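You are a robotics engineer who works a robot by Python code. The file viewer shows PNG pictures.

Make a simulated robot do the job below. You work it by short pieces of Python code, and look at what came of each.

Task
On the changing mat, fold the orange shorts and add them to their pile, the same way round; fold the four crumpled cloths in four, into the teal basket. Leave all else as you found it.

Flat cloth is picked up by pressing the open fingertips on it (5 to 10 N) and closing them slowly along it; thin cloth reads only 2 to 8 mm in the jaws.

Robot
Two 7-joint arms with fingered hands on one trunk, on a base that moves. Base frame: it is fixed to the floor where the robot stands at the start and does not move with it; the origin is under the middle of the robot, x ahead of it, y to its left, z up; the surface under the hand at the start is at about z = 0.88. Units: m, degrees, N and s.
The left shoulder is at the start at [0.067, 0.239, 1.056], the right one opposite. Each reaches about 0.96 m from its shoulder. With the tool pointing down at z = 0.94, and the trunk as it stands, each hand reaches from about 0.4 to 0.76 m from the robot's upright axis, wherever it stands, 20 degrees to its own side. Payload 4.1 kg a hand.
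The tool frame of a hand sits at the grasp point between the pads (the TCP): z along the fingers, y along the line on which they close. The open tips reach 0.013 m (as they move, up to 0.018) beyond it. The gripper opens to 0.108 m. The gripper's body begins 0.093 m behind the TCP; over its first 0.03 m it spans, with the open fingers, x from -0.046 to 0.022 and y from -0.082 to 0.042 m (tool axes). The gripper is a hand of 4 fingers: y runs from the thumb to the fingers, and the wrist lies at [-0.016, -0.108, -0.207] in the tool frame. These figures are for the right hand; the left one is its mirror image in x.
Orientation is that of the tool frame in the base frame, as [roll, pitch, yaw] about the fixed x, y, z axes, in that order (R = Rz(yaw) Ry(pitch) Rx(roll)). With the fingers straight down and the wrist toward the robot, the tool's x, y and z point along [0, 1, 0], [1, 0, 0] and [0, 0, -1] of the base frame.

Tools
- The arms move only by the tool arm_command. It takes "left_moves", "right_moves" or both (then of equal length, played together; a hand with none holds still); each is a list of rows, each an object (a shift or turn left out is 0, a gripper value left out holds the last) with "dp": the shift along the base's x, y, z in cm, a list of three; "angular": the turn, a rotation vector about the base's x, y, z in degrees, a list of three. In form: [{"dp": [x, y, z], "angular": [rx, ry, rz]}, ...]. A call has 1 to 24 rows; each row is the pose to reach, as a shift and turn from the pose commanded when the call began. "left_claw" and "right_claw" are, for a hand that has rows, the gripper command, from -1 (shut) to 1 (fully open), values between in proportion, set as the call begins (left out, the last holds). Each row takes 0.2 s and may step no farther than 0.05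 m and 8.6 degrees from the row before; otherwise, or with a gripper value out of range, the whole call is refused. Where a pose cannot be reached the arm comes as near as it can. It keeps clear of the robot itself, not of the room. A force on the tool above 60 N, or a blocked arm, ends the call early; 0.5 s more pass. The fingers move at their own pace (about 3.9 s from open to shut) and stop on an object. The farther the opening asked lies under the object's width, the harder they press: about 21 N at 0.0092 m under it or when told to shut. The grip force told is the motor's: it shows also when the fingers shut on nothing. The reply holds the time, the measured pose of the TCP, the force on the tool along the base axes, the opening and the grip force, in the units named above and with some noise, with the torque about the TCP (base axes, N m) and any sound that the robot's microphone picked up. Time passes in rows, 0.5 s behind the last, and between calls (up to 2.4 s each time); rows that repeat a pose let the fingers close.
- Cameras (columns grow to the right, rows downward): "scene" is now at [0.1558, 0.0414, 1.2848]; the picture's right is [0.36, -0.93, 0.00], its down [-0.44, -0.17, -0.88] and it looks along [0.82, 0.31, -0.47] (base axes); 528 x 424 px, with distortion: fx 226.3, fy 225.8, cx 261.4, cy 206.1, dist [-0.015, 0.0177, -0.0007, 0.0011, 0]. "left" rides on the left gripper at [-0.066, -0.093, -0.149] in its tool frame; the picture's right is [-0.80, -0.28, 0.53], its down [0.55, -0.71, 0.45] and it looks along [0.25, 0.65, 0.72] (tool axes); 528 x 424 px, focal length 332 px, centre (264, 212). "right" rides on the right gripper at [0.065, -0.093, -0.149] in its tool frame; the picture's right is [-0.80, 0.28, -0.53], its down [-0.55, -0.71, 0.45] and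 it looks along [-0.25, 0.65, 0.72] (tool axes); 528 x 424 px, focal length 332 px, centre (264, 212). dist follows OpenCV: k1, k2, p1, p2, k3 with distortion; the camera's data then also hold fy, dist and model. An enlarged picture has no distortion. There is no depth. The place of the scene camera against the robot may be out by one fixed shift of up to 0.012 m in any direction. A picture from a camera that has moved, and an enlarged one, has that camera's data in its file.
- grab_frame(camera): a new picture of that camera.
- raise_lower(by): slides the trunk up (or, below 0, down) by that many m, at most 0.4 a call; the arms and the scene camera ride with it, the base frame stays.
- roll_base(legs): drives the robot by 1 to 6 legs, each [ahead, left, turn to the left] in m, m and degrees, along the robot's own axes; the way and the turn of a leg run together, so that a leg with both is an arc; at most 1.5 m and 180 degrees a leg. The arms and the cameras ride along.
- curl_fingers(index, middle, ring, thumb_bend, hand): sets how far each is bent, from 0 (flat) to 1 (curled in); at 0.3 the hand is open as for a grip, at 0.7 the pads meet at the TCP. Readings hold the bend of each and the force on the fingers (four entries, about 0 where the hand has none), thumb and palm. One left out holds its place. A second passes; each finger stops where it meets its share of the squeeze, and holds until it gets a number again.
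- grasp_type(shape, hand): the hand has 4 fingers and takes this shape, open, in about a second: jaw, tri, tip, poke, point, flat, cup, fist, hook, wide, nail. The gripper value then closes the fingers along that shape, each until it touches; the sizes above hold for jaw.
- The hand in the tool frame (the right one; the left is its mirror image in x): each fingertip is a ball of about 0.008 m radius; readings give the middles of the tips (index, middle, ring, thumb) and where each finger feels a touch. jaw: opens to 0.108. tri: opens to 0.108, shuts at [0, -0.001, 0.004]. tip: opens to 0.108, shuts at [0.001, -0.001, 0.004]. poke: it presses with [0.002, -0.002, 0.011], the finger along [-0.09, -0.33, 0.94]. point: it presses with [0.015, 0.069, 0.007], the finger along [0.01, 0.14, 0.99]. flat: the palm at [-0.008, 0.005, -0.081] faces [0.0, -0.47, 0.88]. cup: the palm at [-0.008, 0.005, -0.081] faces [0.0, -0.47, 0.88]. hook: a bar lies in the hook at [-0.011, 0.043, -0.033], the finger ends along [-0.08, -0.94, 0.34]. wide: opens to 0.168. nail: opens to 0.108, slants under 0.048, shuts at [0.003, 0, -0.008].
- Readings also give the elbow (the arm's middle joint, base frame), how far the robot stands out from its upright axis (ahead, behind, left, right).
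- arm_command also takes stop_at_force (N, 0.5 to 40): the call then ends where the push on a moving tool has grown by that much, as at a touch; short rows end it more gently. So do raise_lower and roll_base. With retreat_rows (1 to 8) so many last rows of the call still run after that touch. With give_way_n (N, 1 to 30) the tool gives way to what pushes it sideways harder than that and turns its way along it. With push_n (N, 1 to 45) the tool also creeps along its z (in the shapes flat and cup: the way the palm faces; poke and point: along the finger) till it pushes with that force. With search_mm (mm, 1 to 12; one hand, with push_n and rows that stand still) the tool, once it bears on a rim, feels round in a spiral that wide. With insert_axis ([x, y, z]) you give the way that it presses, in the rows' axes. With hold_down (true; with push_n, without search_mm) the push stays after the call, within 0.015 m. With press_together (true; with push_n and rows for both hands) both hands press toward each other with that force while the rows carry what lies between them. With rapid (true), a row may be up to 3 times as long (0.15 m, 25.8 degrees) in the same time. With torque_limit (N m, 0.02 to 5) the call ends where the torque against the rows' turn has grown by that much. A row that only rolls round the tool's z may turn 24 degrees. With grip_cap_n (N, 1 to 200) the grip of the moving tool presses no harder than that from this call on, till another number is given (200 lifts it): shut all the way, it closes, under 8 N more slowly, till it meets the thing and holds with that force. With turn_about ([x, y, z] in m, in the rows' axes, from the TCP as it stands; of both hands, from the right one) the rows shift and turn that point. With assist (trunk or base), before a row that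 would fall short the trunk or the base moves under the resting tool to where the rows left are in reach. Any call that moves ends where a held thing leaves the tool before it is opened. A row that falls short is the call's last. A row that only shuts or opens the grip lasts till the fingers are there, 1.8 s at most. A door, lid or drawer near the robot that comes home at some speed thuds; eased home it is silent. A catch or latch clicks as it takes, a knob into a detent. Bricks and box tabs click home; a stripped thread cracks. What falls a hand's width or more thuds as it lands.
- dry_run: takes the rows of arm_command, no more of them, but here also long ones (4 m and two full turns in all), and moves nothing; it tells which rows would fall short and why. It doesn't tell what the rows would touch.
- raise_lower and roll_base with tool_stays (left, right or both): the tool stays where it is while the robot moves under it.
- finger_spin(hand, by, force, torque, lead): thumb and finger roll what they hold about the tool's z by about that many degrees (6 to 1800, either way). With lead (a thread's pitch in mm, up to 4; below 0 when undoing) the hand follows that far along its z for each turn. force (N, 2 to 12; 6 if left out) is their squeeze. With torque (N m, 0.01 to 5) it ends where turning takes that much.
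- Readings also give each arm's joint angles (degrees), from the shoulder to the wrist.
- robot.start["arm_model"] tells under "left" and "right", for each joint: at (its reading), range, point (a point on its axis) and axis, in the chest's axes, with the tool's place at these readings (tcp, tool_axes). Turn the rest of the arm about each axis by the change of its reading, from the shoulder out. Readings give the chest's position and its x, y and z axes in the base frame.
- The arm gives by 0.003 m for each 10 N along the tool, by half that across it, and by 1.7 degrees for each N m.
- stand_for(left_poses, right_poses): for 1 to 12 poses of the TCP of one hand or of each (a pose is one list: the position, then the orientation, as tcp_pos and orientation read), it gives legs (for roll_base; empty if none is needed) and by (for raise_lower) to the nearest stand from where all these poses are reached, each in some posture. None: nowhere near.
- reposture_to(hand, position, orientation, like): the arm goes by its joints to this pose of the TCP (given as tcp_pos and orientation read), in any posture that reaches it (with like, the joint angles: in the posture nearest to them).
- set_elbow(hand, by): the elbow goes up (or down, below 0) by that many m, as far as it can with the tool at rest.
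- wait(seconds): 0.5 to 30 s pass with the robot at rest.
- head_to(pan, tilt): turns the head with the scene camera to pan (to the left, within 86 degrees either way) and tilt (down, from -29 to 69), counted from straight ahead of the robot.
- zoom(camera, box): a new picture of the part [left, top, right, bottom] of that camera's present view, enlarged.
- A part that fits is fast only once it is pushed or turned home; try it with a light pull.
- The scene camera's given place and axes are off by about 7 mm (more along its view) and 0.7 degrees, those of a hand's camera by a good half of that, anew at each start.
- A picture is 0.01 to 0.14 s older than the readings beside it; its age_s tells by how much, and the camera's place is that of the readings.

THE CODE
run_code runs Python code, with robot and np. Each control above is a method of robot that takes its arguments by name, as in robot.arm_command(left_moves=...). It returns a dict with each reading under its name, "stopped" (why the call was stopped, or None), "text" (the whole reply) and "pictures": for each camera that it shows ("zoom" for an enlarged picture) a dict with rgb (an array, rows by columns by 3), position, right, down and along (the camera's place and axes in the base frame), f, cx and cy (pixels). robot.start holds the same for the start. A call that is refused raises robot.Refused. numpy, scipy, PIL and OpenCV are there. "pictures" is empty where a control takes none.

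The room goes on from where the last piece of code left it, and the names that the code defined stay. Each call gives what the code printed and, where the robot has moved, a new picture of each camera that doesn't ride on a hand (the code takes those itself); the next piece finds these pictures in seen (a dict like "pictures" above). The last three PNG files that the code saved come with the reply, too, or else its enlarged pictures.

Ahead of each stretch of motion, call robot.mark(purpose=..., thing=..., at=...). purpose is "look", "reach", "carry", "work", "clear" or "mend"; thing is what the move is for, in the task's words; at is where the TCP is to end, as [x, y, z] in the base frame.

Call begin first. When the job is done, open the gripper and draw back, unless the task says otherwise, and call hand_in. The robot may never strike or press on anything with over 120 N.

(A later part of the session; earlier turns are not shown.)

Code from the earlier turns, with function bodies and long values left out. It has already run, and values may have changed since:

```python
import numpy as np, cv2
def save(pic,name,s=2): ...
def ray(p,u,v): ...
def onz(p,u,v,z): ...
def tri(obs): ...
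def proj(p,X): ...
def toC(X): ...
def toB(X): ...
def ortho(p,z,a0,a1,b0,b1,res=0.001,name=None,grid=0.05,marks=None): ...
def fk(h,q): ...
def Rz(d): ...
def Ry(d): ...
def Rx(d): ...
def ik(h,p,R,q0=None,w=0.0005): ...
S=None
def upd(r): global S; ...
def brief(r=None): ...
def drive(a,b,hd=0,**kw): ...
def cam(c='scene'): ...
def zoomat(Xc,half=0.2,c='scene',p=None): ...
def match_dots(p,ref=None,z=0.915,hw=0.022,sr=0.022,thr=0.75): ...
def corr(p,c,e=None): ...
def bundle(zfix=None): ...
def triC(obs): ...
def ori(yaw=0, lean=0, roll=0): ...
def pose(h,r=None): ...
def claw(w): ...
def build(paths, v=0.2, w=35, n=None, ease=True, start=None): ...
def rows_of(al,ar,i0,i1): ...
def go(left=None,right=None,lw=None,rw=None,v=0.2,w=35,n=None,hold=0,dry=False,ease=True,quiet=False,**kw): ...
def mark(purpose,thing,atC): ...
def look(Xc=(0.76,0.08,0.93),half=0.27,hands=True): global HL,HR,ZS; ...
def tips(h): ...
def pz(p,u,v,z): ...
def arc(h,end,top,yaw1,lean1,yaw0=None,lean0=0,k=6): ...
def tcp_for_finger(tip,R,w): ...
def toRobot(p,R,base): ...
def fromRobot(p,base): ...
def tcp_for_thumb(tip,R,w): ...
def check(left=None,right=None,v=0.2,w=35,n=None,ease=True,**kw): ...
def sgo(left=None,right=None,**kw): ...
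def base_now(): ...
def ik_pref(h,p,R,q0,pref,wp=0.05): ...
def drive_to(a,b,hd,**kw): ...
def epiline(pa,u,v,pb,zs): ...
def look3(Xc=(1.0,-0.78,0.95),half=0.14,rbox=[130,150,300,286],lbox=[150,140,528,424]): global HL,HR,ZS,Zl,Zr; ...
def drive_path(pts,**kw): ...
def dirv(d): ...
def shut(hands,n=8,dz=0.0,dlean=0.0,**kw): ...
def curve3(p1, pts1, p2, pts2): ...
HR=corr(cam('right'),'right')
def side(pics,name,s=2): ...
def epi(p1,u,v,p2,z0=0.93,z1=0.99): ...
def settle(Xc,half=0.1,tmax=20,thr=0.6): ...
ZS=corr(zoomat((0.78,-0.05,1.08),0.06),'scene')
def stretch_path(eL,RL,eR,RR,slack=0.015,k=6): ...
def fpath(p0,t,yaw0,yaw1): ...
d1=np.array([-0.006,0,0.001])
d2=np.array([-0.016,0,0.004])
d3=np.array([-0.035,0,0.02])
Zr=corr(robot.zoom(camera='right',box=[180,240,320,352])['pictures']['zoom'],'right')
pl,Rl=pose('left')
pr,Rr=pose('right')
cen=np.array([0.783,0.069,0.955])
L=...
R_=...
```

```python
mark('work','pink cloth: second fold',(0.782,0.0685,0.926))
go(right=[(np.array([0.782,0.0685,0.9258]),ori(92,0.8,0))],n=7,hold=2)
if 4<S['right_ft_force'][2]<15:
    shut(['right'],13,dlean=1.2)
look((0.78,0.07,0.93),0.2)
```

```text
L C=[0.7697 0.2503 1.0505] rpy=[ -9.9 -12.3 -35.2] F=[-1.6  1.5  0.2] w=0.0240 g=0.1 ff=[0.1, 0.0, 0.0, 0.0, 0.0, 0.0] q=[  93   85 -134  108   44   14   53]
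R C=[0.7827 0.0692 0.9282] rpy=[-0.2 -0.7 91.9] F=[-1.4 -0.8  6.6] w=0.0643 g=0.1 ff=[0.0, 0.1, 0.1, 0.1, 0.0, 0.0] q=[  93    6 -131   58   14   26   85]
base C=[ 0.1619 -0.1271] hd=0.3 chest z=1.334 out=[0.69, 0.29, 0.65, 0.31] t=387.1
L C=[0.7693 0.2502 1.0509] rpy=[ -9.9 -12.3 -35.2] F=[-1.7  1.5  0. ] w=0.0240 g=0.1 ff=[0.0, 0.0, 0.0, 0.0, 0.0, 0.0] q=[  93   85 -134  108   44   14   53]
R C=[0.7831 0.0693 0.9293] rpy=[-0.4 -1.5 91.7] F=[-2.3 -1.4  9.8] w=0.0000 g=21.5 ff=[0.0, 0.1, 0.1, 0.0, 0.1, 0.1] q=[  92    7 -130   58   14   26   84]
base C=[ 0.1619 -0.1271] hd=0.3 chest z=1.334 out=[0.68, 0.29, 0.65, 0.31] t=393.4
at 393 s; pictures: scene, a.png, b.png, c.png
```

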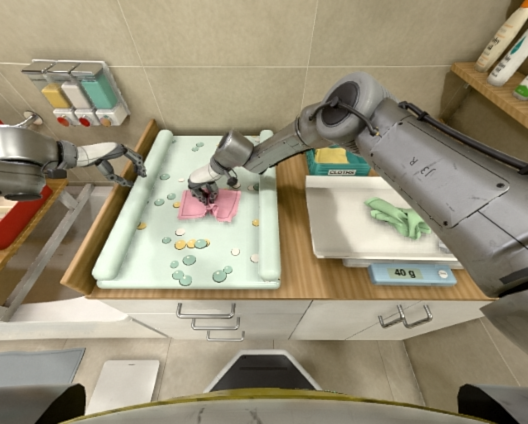

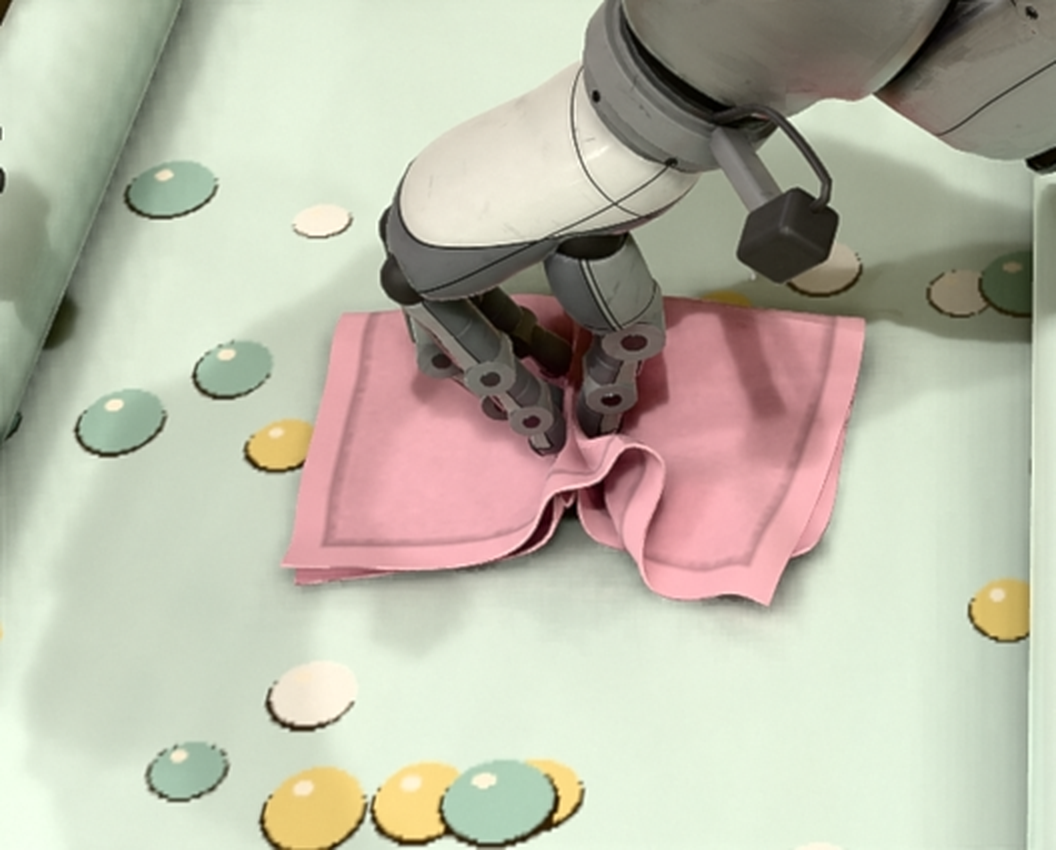

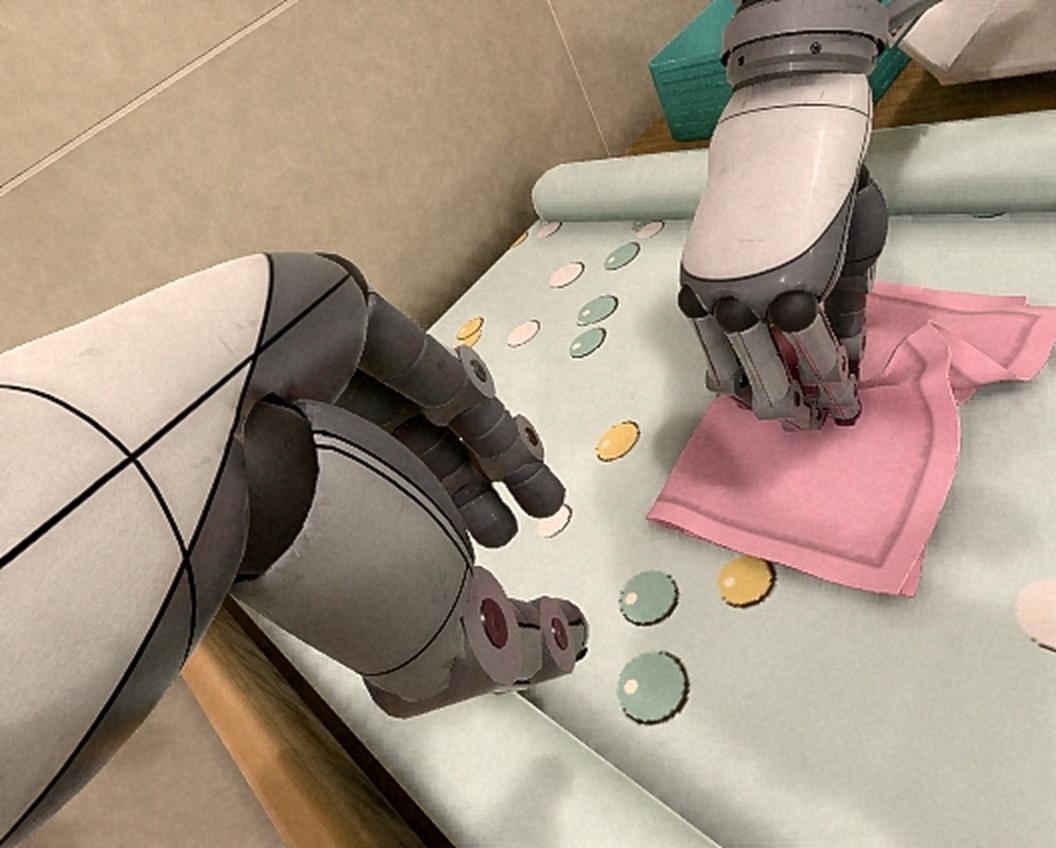

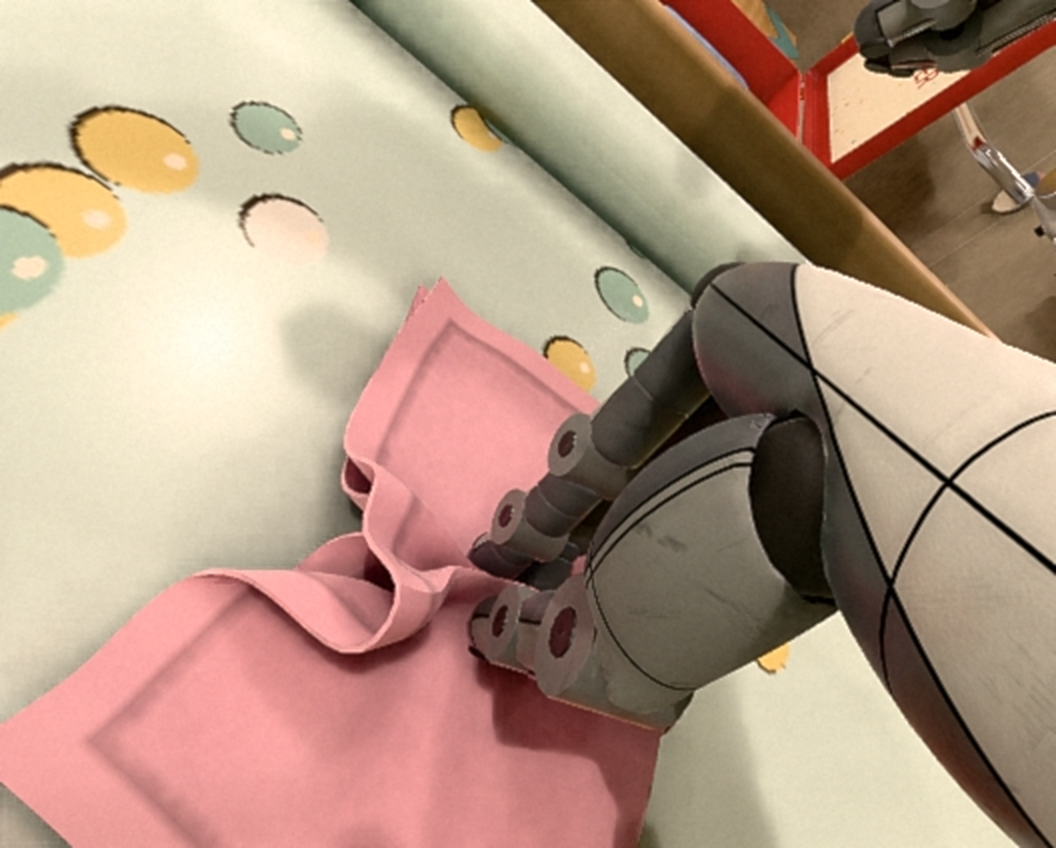

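```python
p,R=pose('right')
mark('work','pink cloth: second fold',(0.783,0.069,1.045))
go(right=[(np.array([0.783,0.069,1.045]),ori(92,1.5,0))],v=0.09)
look((0.78,0.07,0.99),0.16)
```

```text
L C=[0.7697 0.2504 1.0507] rpy=[ -9.9 -12.3 -35.1] F=[-1.9  0.9  0.1] w=0.0240 g=0.2 ff=[0.0, 0.0, 0.1, 0.0, 0.1, 0.1] q=[  93   85 -134  108   44   14   53]
R C=[0.7822 0.0687 1.042 ] rpy=[ 0.1 -1.8 92.2] F=[-0.7 -0.7  1.8] w=0.0000 g=20.8 ff=[0.1, 0.0, 0.0, 0.0, 0.1, 0.0] q=[ 104   14 -129   69   13   28   90]
base C=[ 0.1619 -0.1271] hd=0.3 chest z=1.334 out=[0.69, 0.29, 0.65, 0.31] t=395.5
at 396 s; pictures: scene, a.png, b.png, c.png
```

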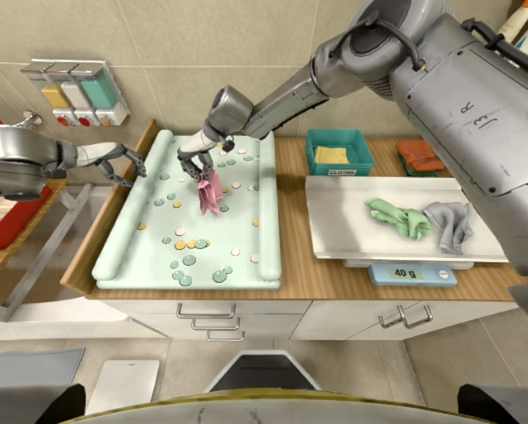

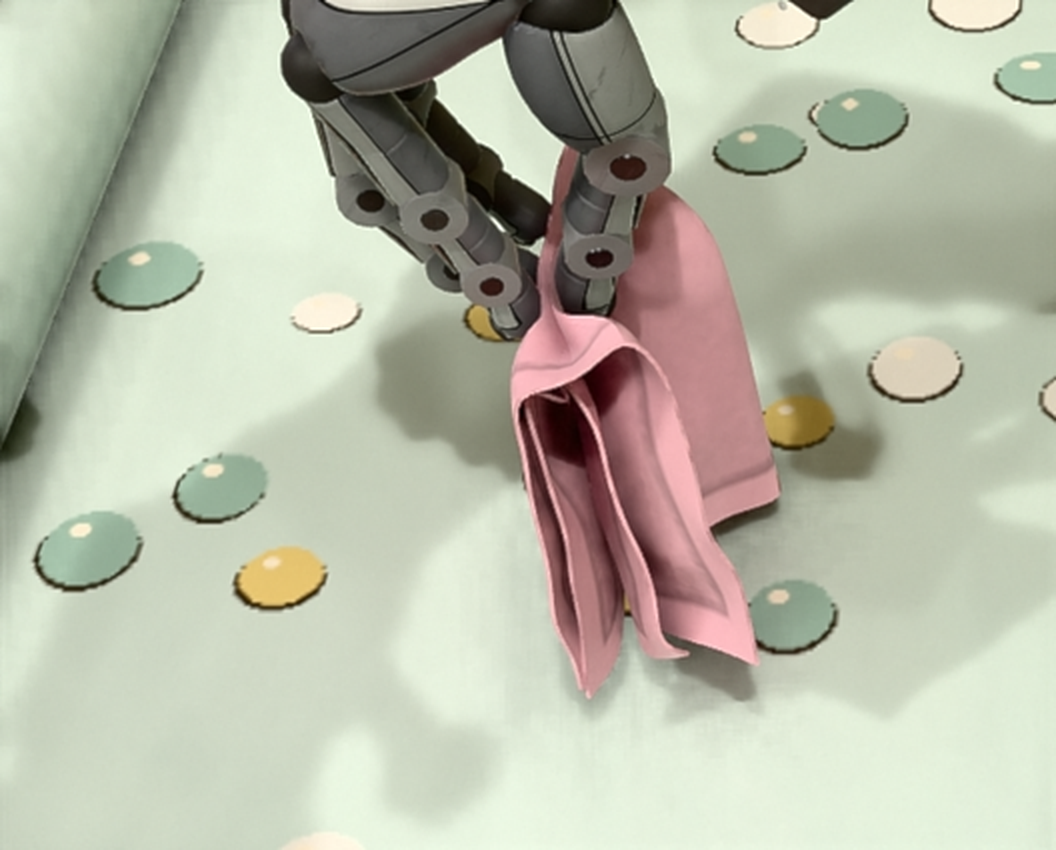

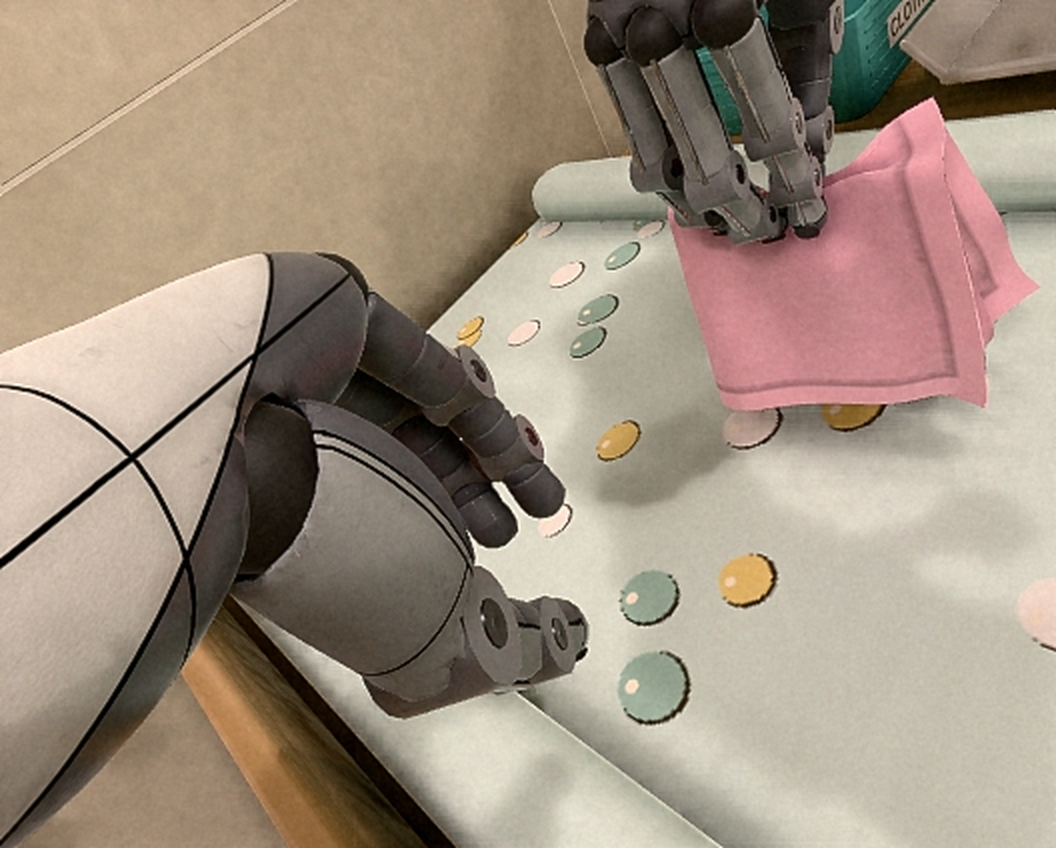

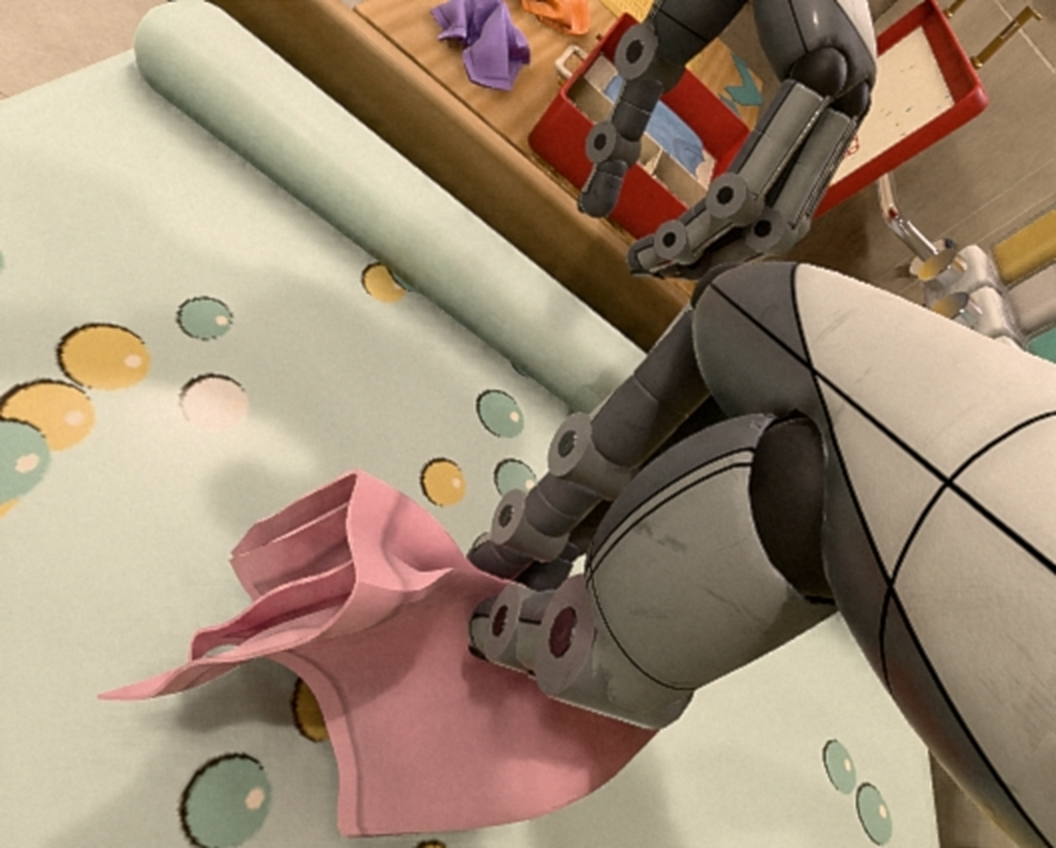

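```python
mark('carry','pink cloth',(0.87,-0.408,1.125))
R_=[(np.array([0.785,0.04,1.10]),ori(84,3,0)),(np.array([0.80,-0.08,1.125]),ori(58,6,0)),(np.array([0.83,-0.25,1.125]),ori(25,9,0)),(np.array([0.87,-0.405,1.12]),ori(0,10,0))]
sgo(right=R_,v=0.16,w=30)
look((0.97,-0.41,0.97),0.17)
```

```text
L C=[0.7697 0.2499 1.0507] rpy=[ -9.9 -12.3 -35.1] F=[-0.8  1.6  1.4] w=0.0240 g=0.0 ff=[0.0, 0.0, 0.0, 0.0, 0.0, 0.0] q=[  93   85 -134  107   44   15   53]
R C=[ 0.8707 -0.4047  1.1196] rpy=[  0.1 -10.    0.3] F=[-0.5  0.5  1.5] w=0.0000 g=20.9 ff=[0.0, 0.0, 0.0, 0.0, 0.0, 0.0] q=[ 101   70 -124  113   28  -39  105]
base C=[ 0.1619 -0.1271] hd=0.3 chest z=1.334 out=[0.75, 0.29, 0.65, 0.58] t=401.6
at 402 s; pictures: scene, a.png, b.png, c.png
```

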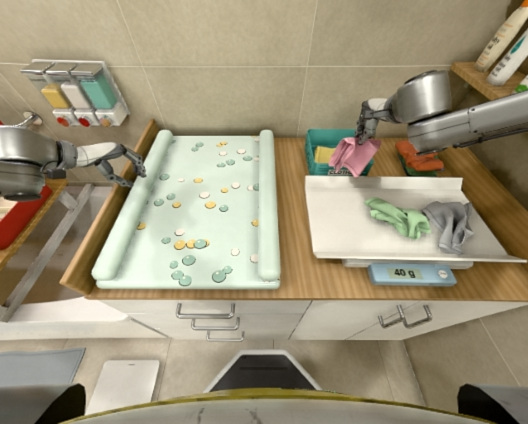

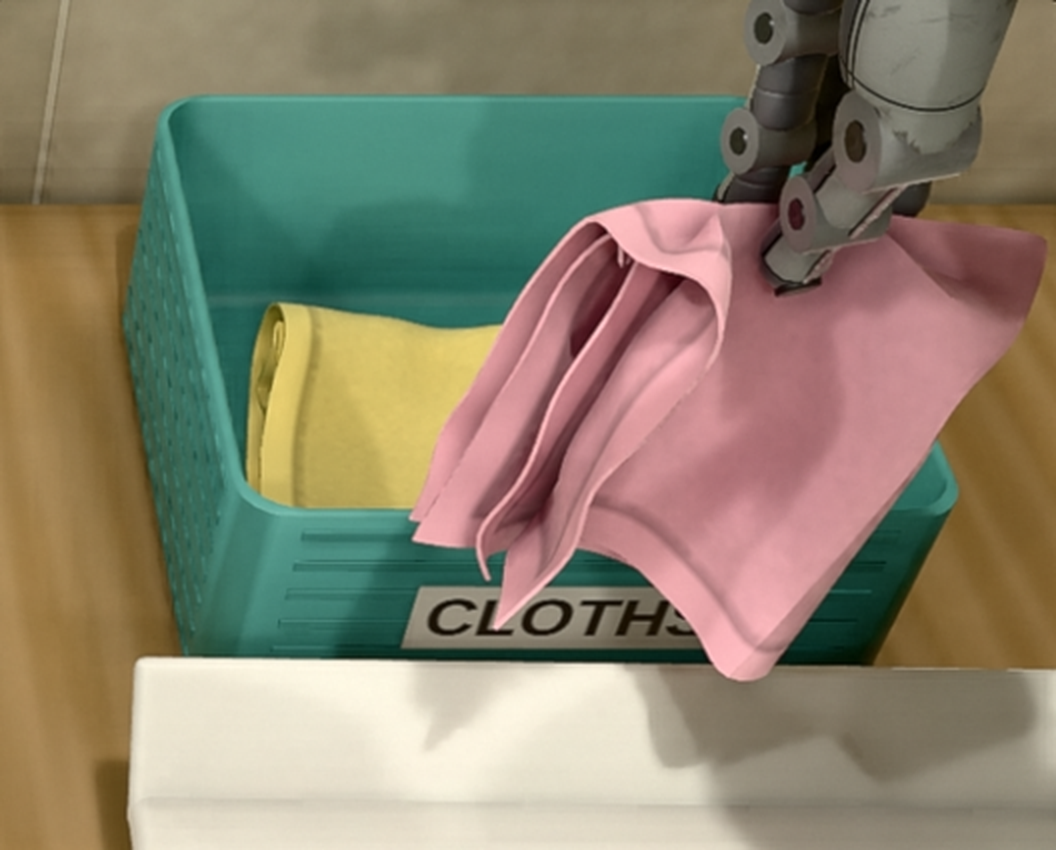

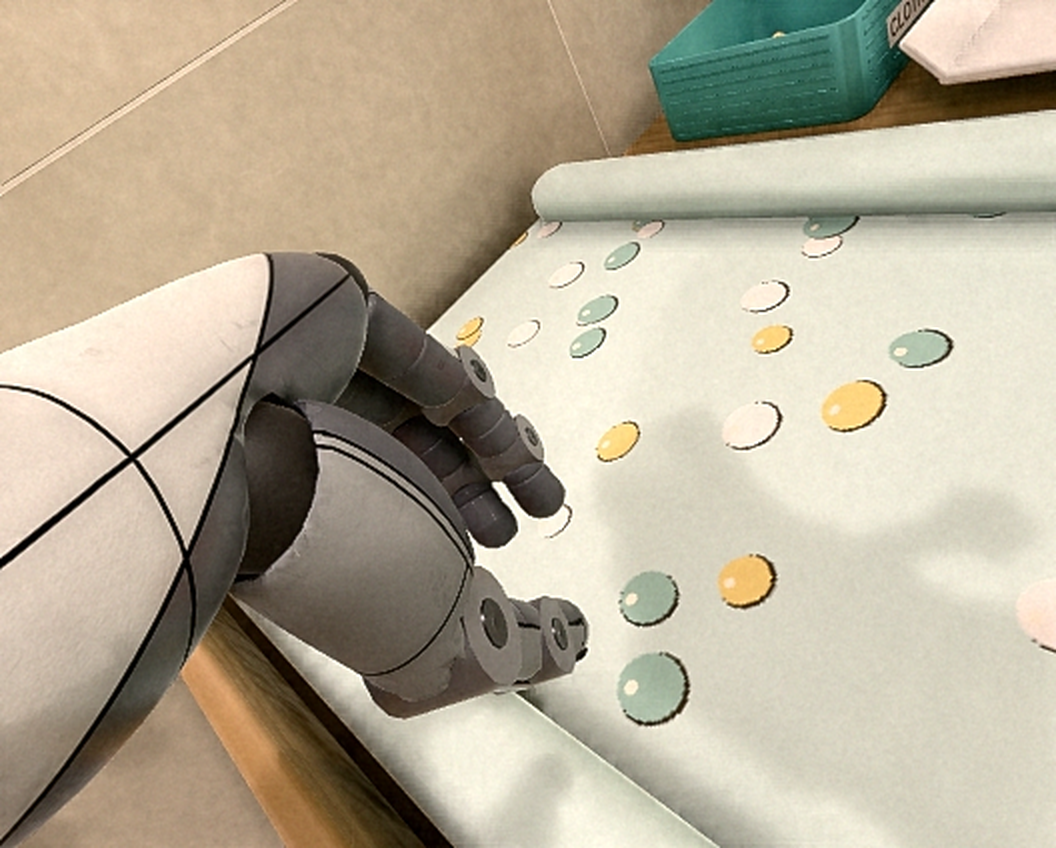

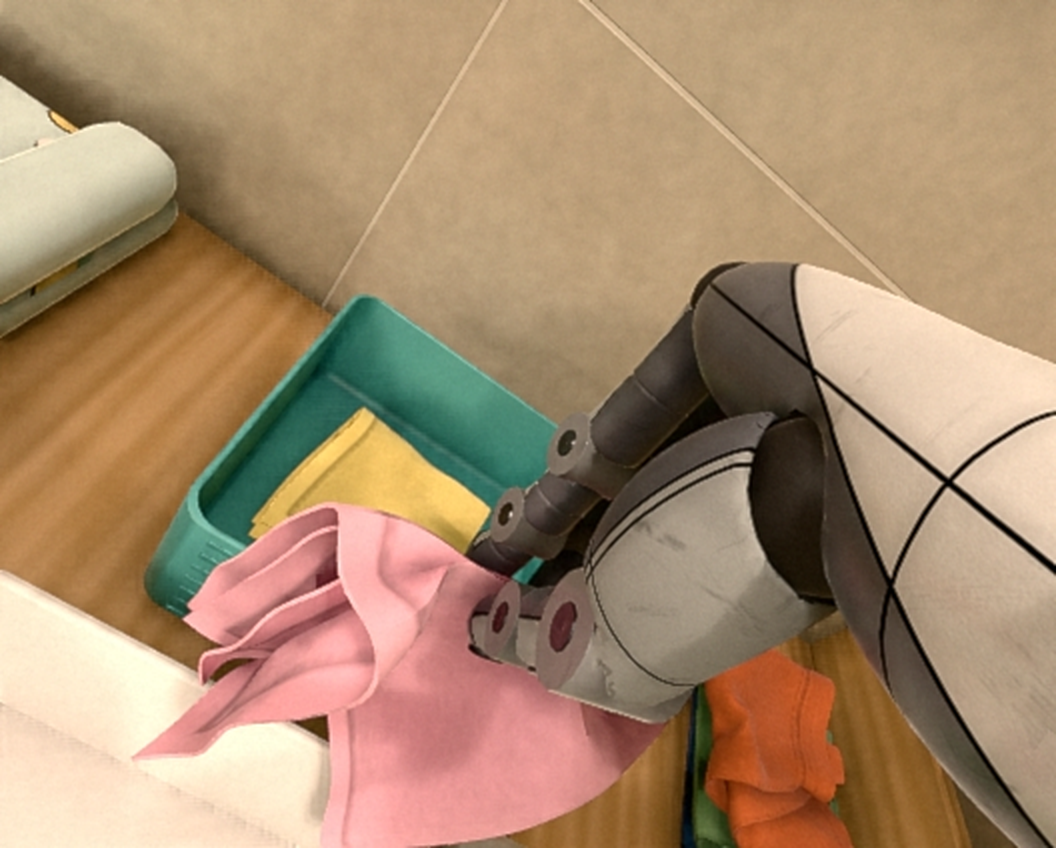

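```python
print(triC([(ZS,280,304),(HR,364,408)]))
print(triC([(ZS,430,328),(HR,425,462)]))
for n,a,b in [('pink tip1',(413,538),(187,615)),('tip3',(497,628),(135,758)),('tip2',(488,580),(203,682))]: print(n,triC([(ZS,*a),(HR,*b)]))
```

```text
(array([ 1.1025, -0.3552,  0.9136]), array([0.0001, 0.0001]))
(array([ 1.1078, -0.4145,  0.8979]), array([0.0017, 0.0017]))
pink tip1 (array([ 0.8662, -0.3373,  1.0141]), array([0.0001, 0.0001]))
tip3 (array([ 0.8184, -0.348 ,  1.0258]), array([0.0002, 0.0002]))
tip2 (array([ 0.8487, -0.354 ,  1.015 ]), array([0.0002, 0.0002]))
at 402 s; pictures: none, as the robot has not moved
```

```python
b=-0.411
P=[(0.902,1.07,8),(0.94,1.03,7),(0.985,0.988,7),(1.025,0.954,8),(1.06,0.93,10)]
mark('carry','pink cloth',(1.06,b,0.93))
sgo(right=[(np.array([a,b,z]),ori(0,le,0)) for a,z,le in P],v=0.09)
look((1.02,-0.41,0.93),0.15)
```

```text
L C=[0.7696 0.2502 1.0507] rpy=[ -9.9 -12.3 -35.1] F=[-1.3  1.9  0.7] w=0.0240 g=0.1 ff=[0.1, 0.0, 0.0, 0.0, 0.0, 0.1] q=[  92   85 -134  108   44   15   53]
R C=[ 1.0593 -0.4114  0.9303] rpy=[ -0.  -10.2  -0.5] F=[-1.6  0.6  1.6] w=0.0000 g=20.9 ff=[0.1, 0.0, 0.1, 0.1, 0.1, 0.0] q=[  77   34 -125   47   44  -11   96]
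base C=[ 0.1619 -0.1271] hd=0.3 chest z=1.335 out=[0.94, 0.29, 0.65, 0.42] t=407.3
at 407 s; pictures: scene, a.png, b.png, c.png
```

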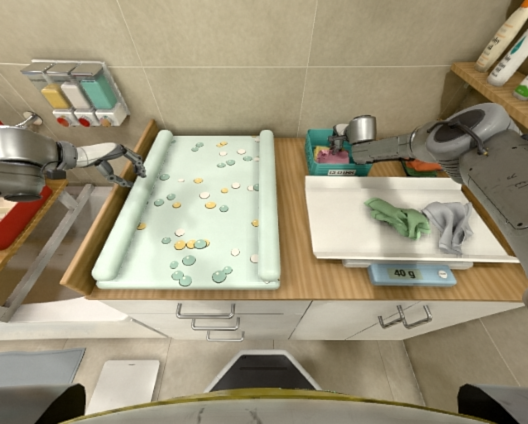

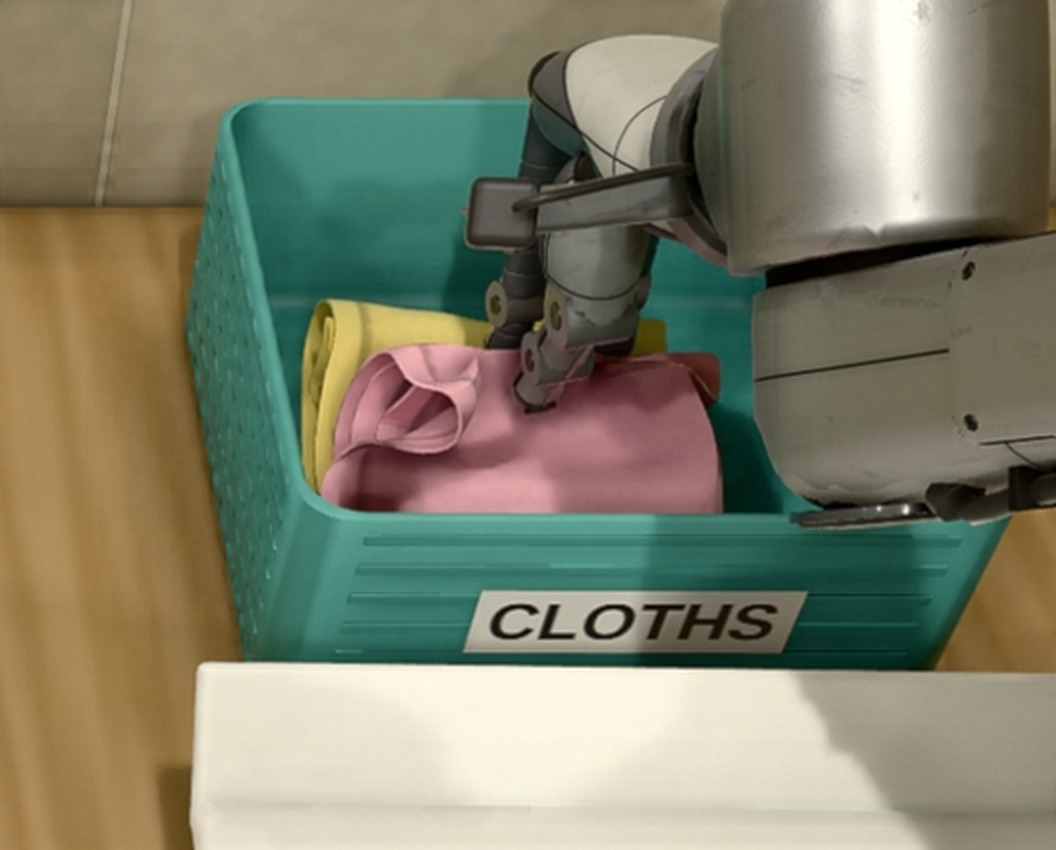

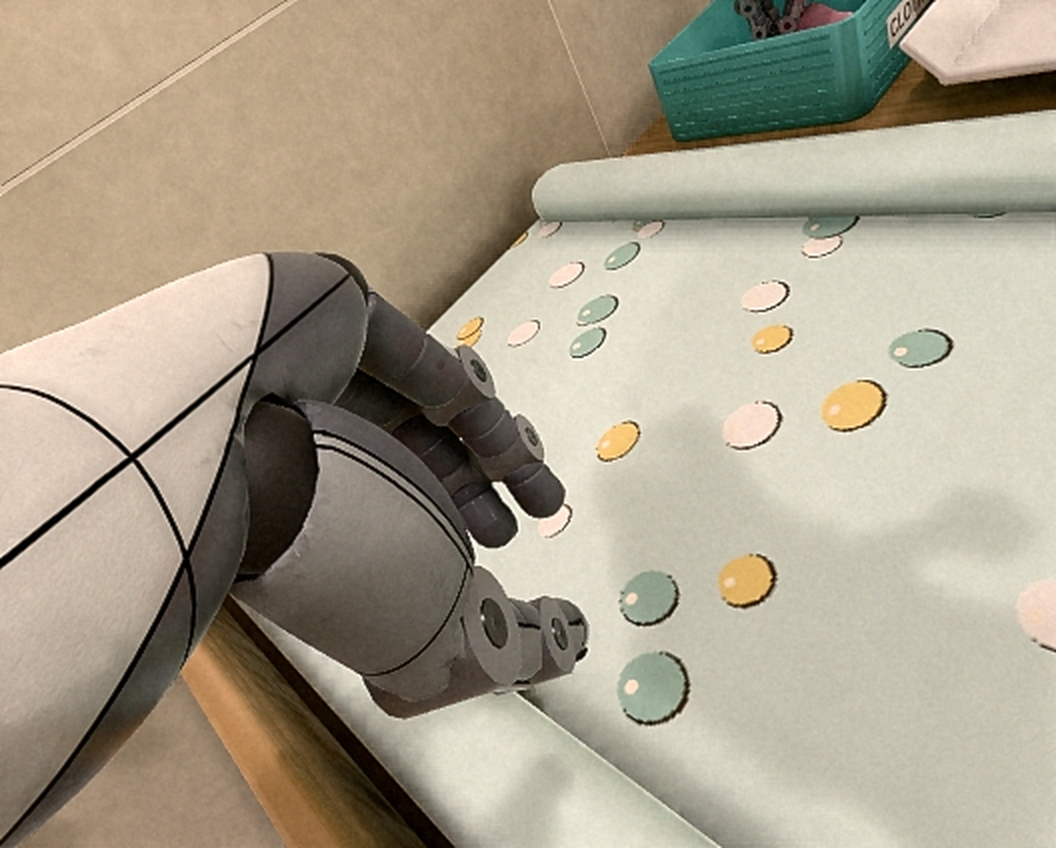

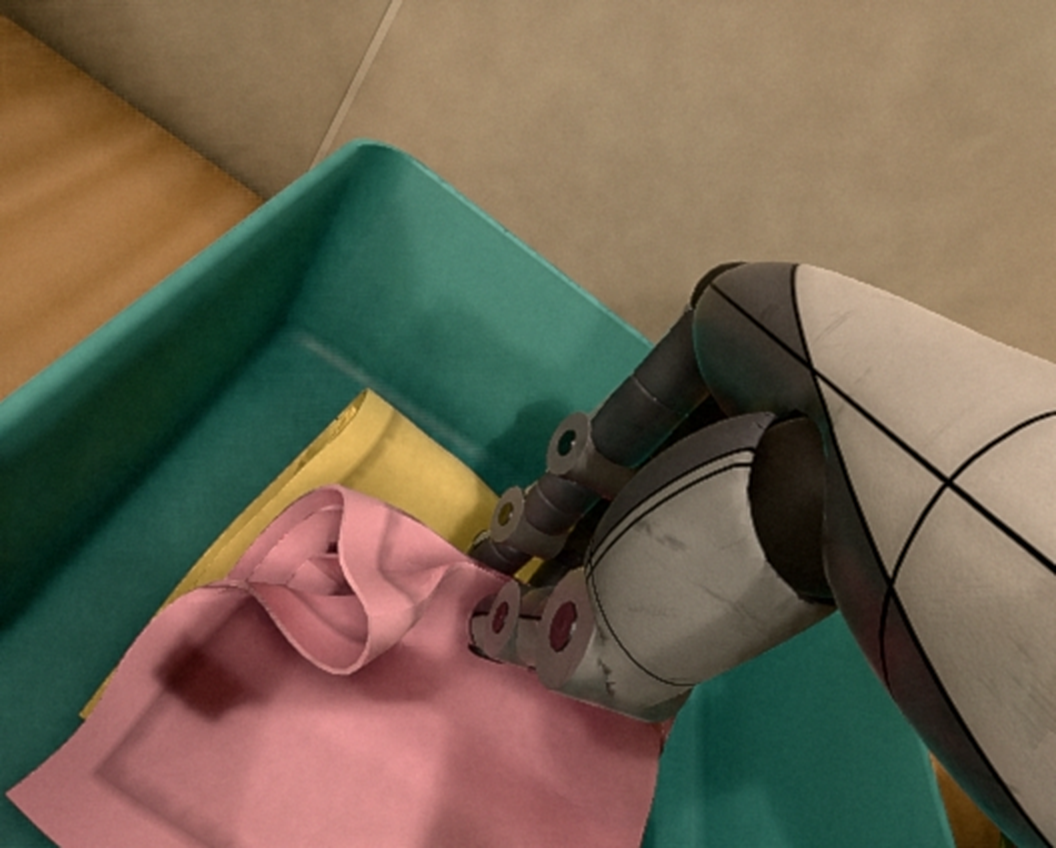

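```python
b=-0.411
mark('carry','pink cloth',(1.09,b,0.927))
P=[(1.068,0.924,13),(1.08,0.925,18),(1.09,0.927,24)]
go(right=[(np.array([a,b,z]),ori(0,le,0)) for a,z,le in P],rw=0.018,n=8)
look((1.02,-0.41,0.93),0.15)
print(tips('right').round(3))
```

```text
L C=[0.7698 0.2504 1.0506] rpy=[ -9.9 -12.3 -35.1] F=[-1.3  1.9  0.7] w=0.0240 g=0.1 ff=[0.0, 0.0, 0.0, 0.0, 0.0, 0.1] q=[  92   85 -134  108   44   15   53]
R C=[ 1.0895 -0.4108  0.9264] rpy=[ -0.2 -23.9   0.3] F=[-1.8  1.7  0.8] w=0.0189 g=0.1 ff=[0.1, 0.0, 0.0, 0.1, 0.1, 0.1] q=[ 60  29 -85  29  -1  -9 101]
base C=[ 0.1619 -0.1271] hd=0.3 chest z=1.335 out=[0.97, 0.29, 0.65, 0.4] t=409.4
[[ 1.107 -0.403  0.93 ]
 [ 1.106 -0.421  0.93 ]
 [ 1.105 -0.439  0.934]
 [ 1.075 -0.411  0.916]]
at 410 s; pictures: scene, a.png, b.png, c.png
```

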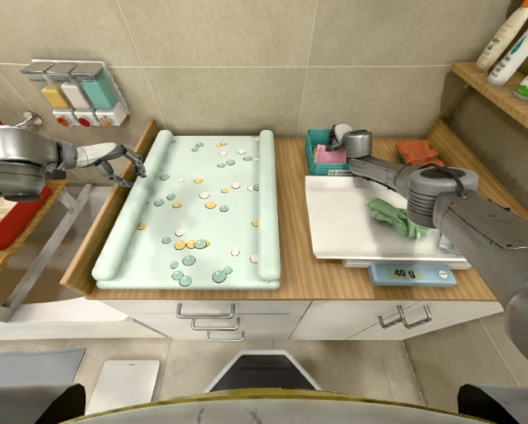

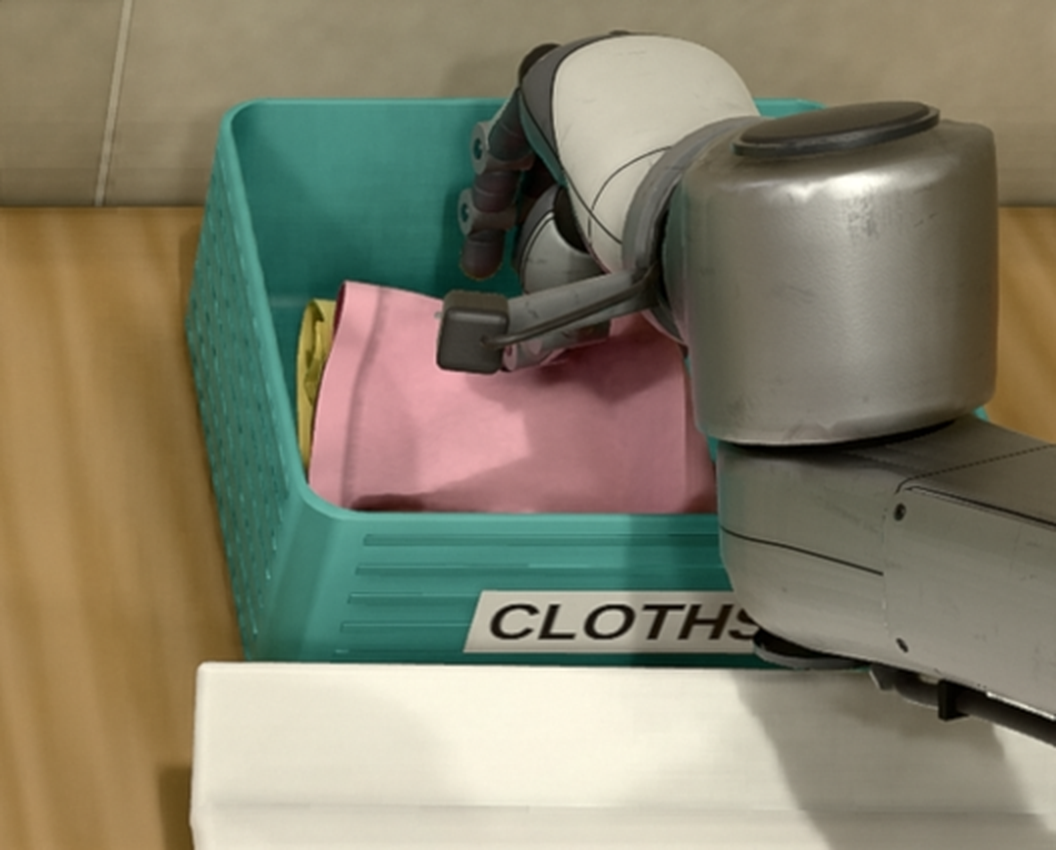

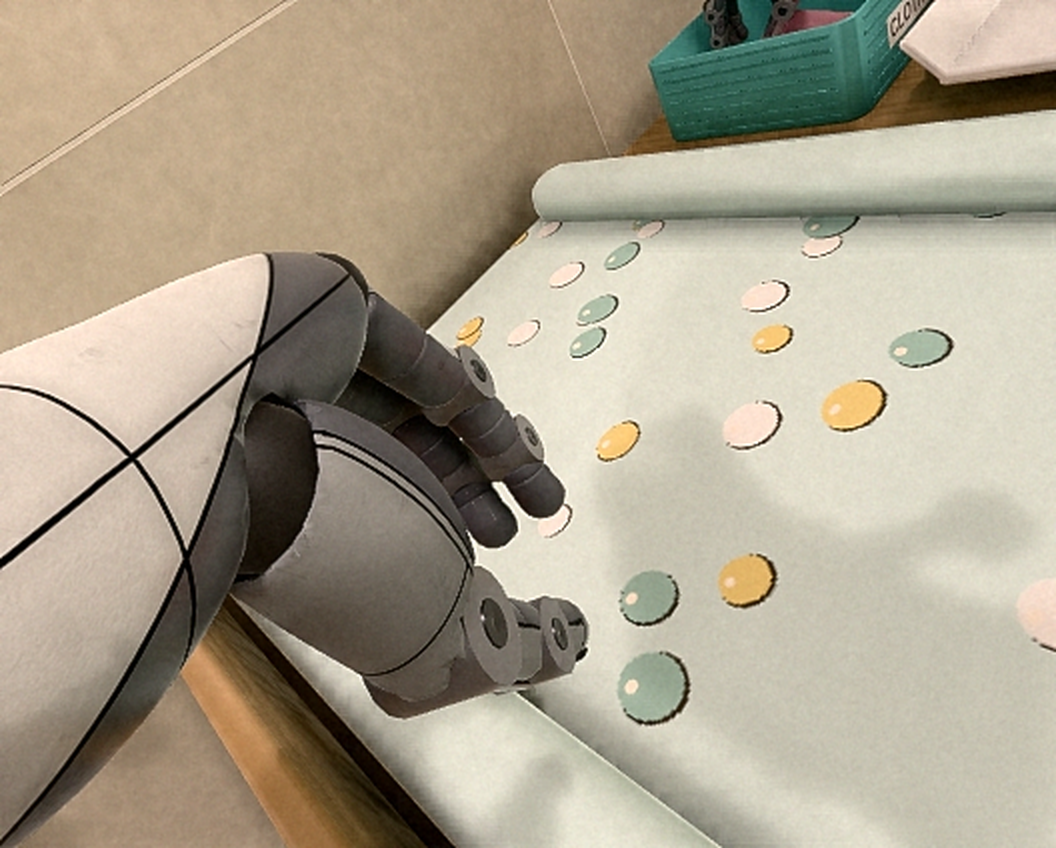

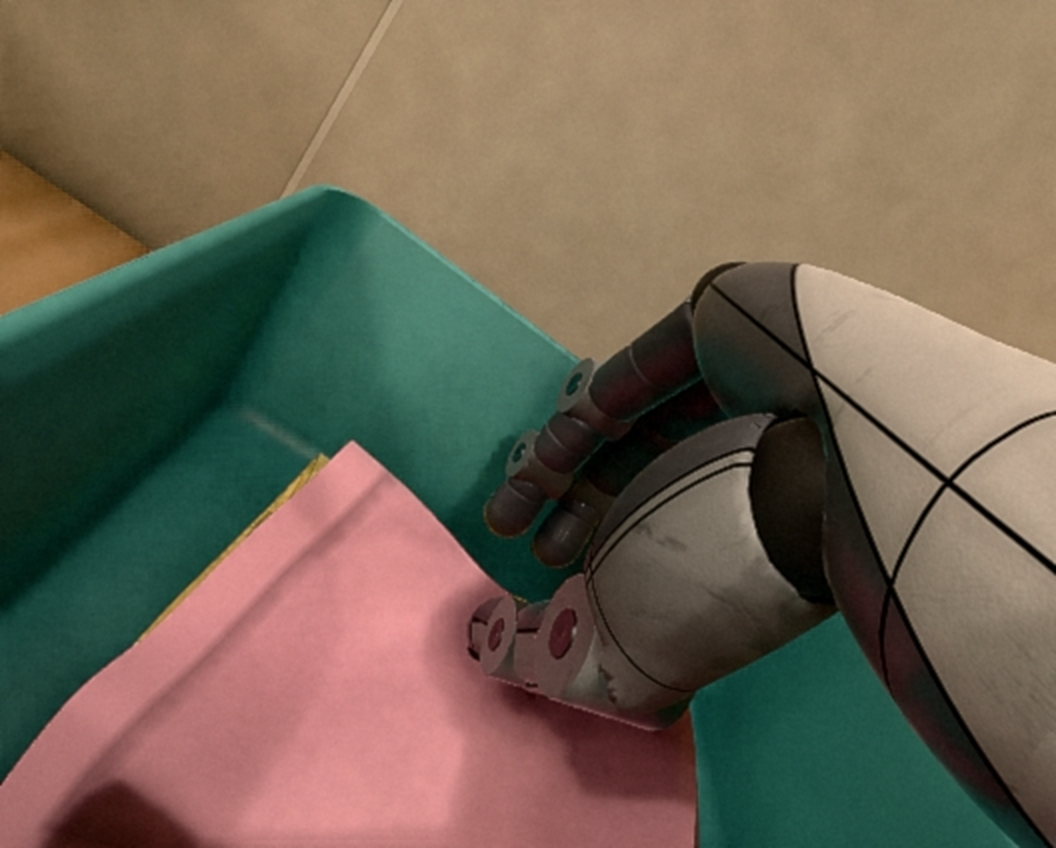

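```python
mark('clear','pink cloth',(0.95,-0.47,1.09))
sgo(right=[(np.array([1.082,-0.411,0.965]),ori(0,20,0)),(np.array([1.03,-0.43,1.045]),ori(6,10,0)),(np.array([0.95,-0.47,1.09]),ori(15,-5,0))],v=0.15)
look((0.70,-0.58,0.95),0.2)
```

```text
L C=[0.77   0.2501 1.0505] rpy=[ -9.9 -12.3 -35.1] F=[-1.2  1.6  0.5] w=0.0240 g=0.1 ff=[0.1, 0.1, 0.1, 0.0, 0.0, 0.0] q=[  92   85 -134  108   44   15   53]
R C=[ 0.9506 -0.4703  1.09  ] rpy=[ 0.   4.8 14.9] F=[-1.8 -0.3  0.2] w=0.0189 g=0.1 ff=[0.0, 0.0, 0.0, 0.0, 0.0, 0.0] q=[ 100   58 -123   81  103  -26   25]
base C=[ 0.1619 -0.1271] hd=0.3 chest z=1.335 out=[0.85, 0.29, 0.65, 0.52] t=412.8
at 413 s; pictures: scene, a.png, b.png, c.png
```

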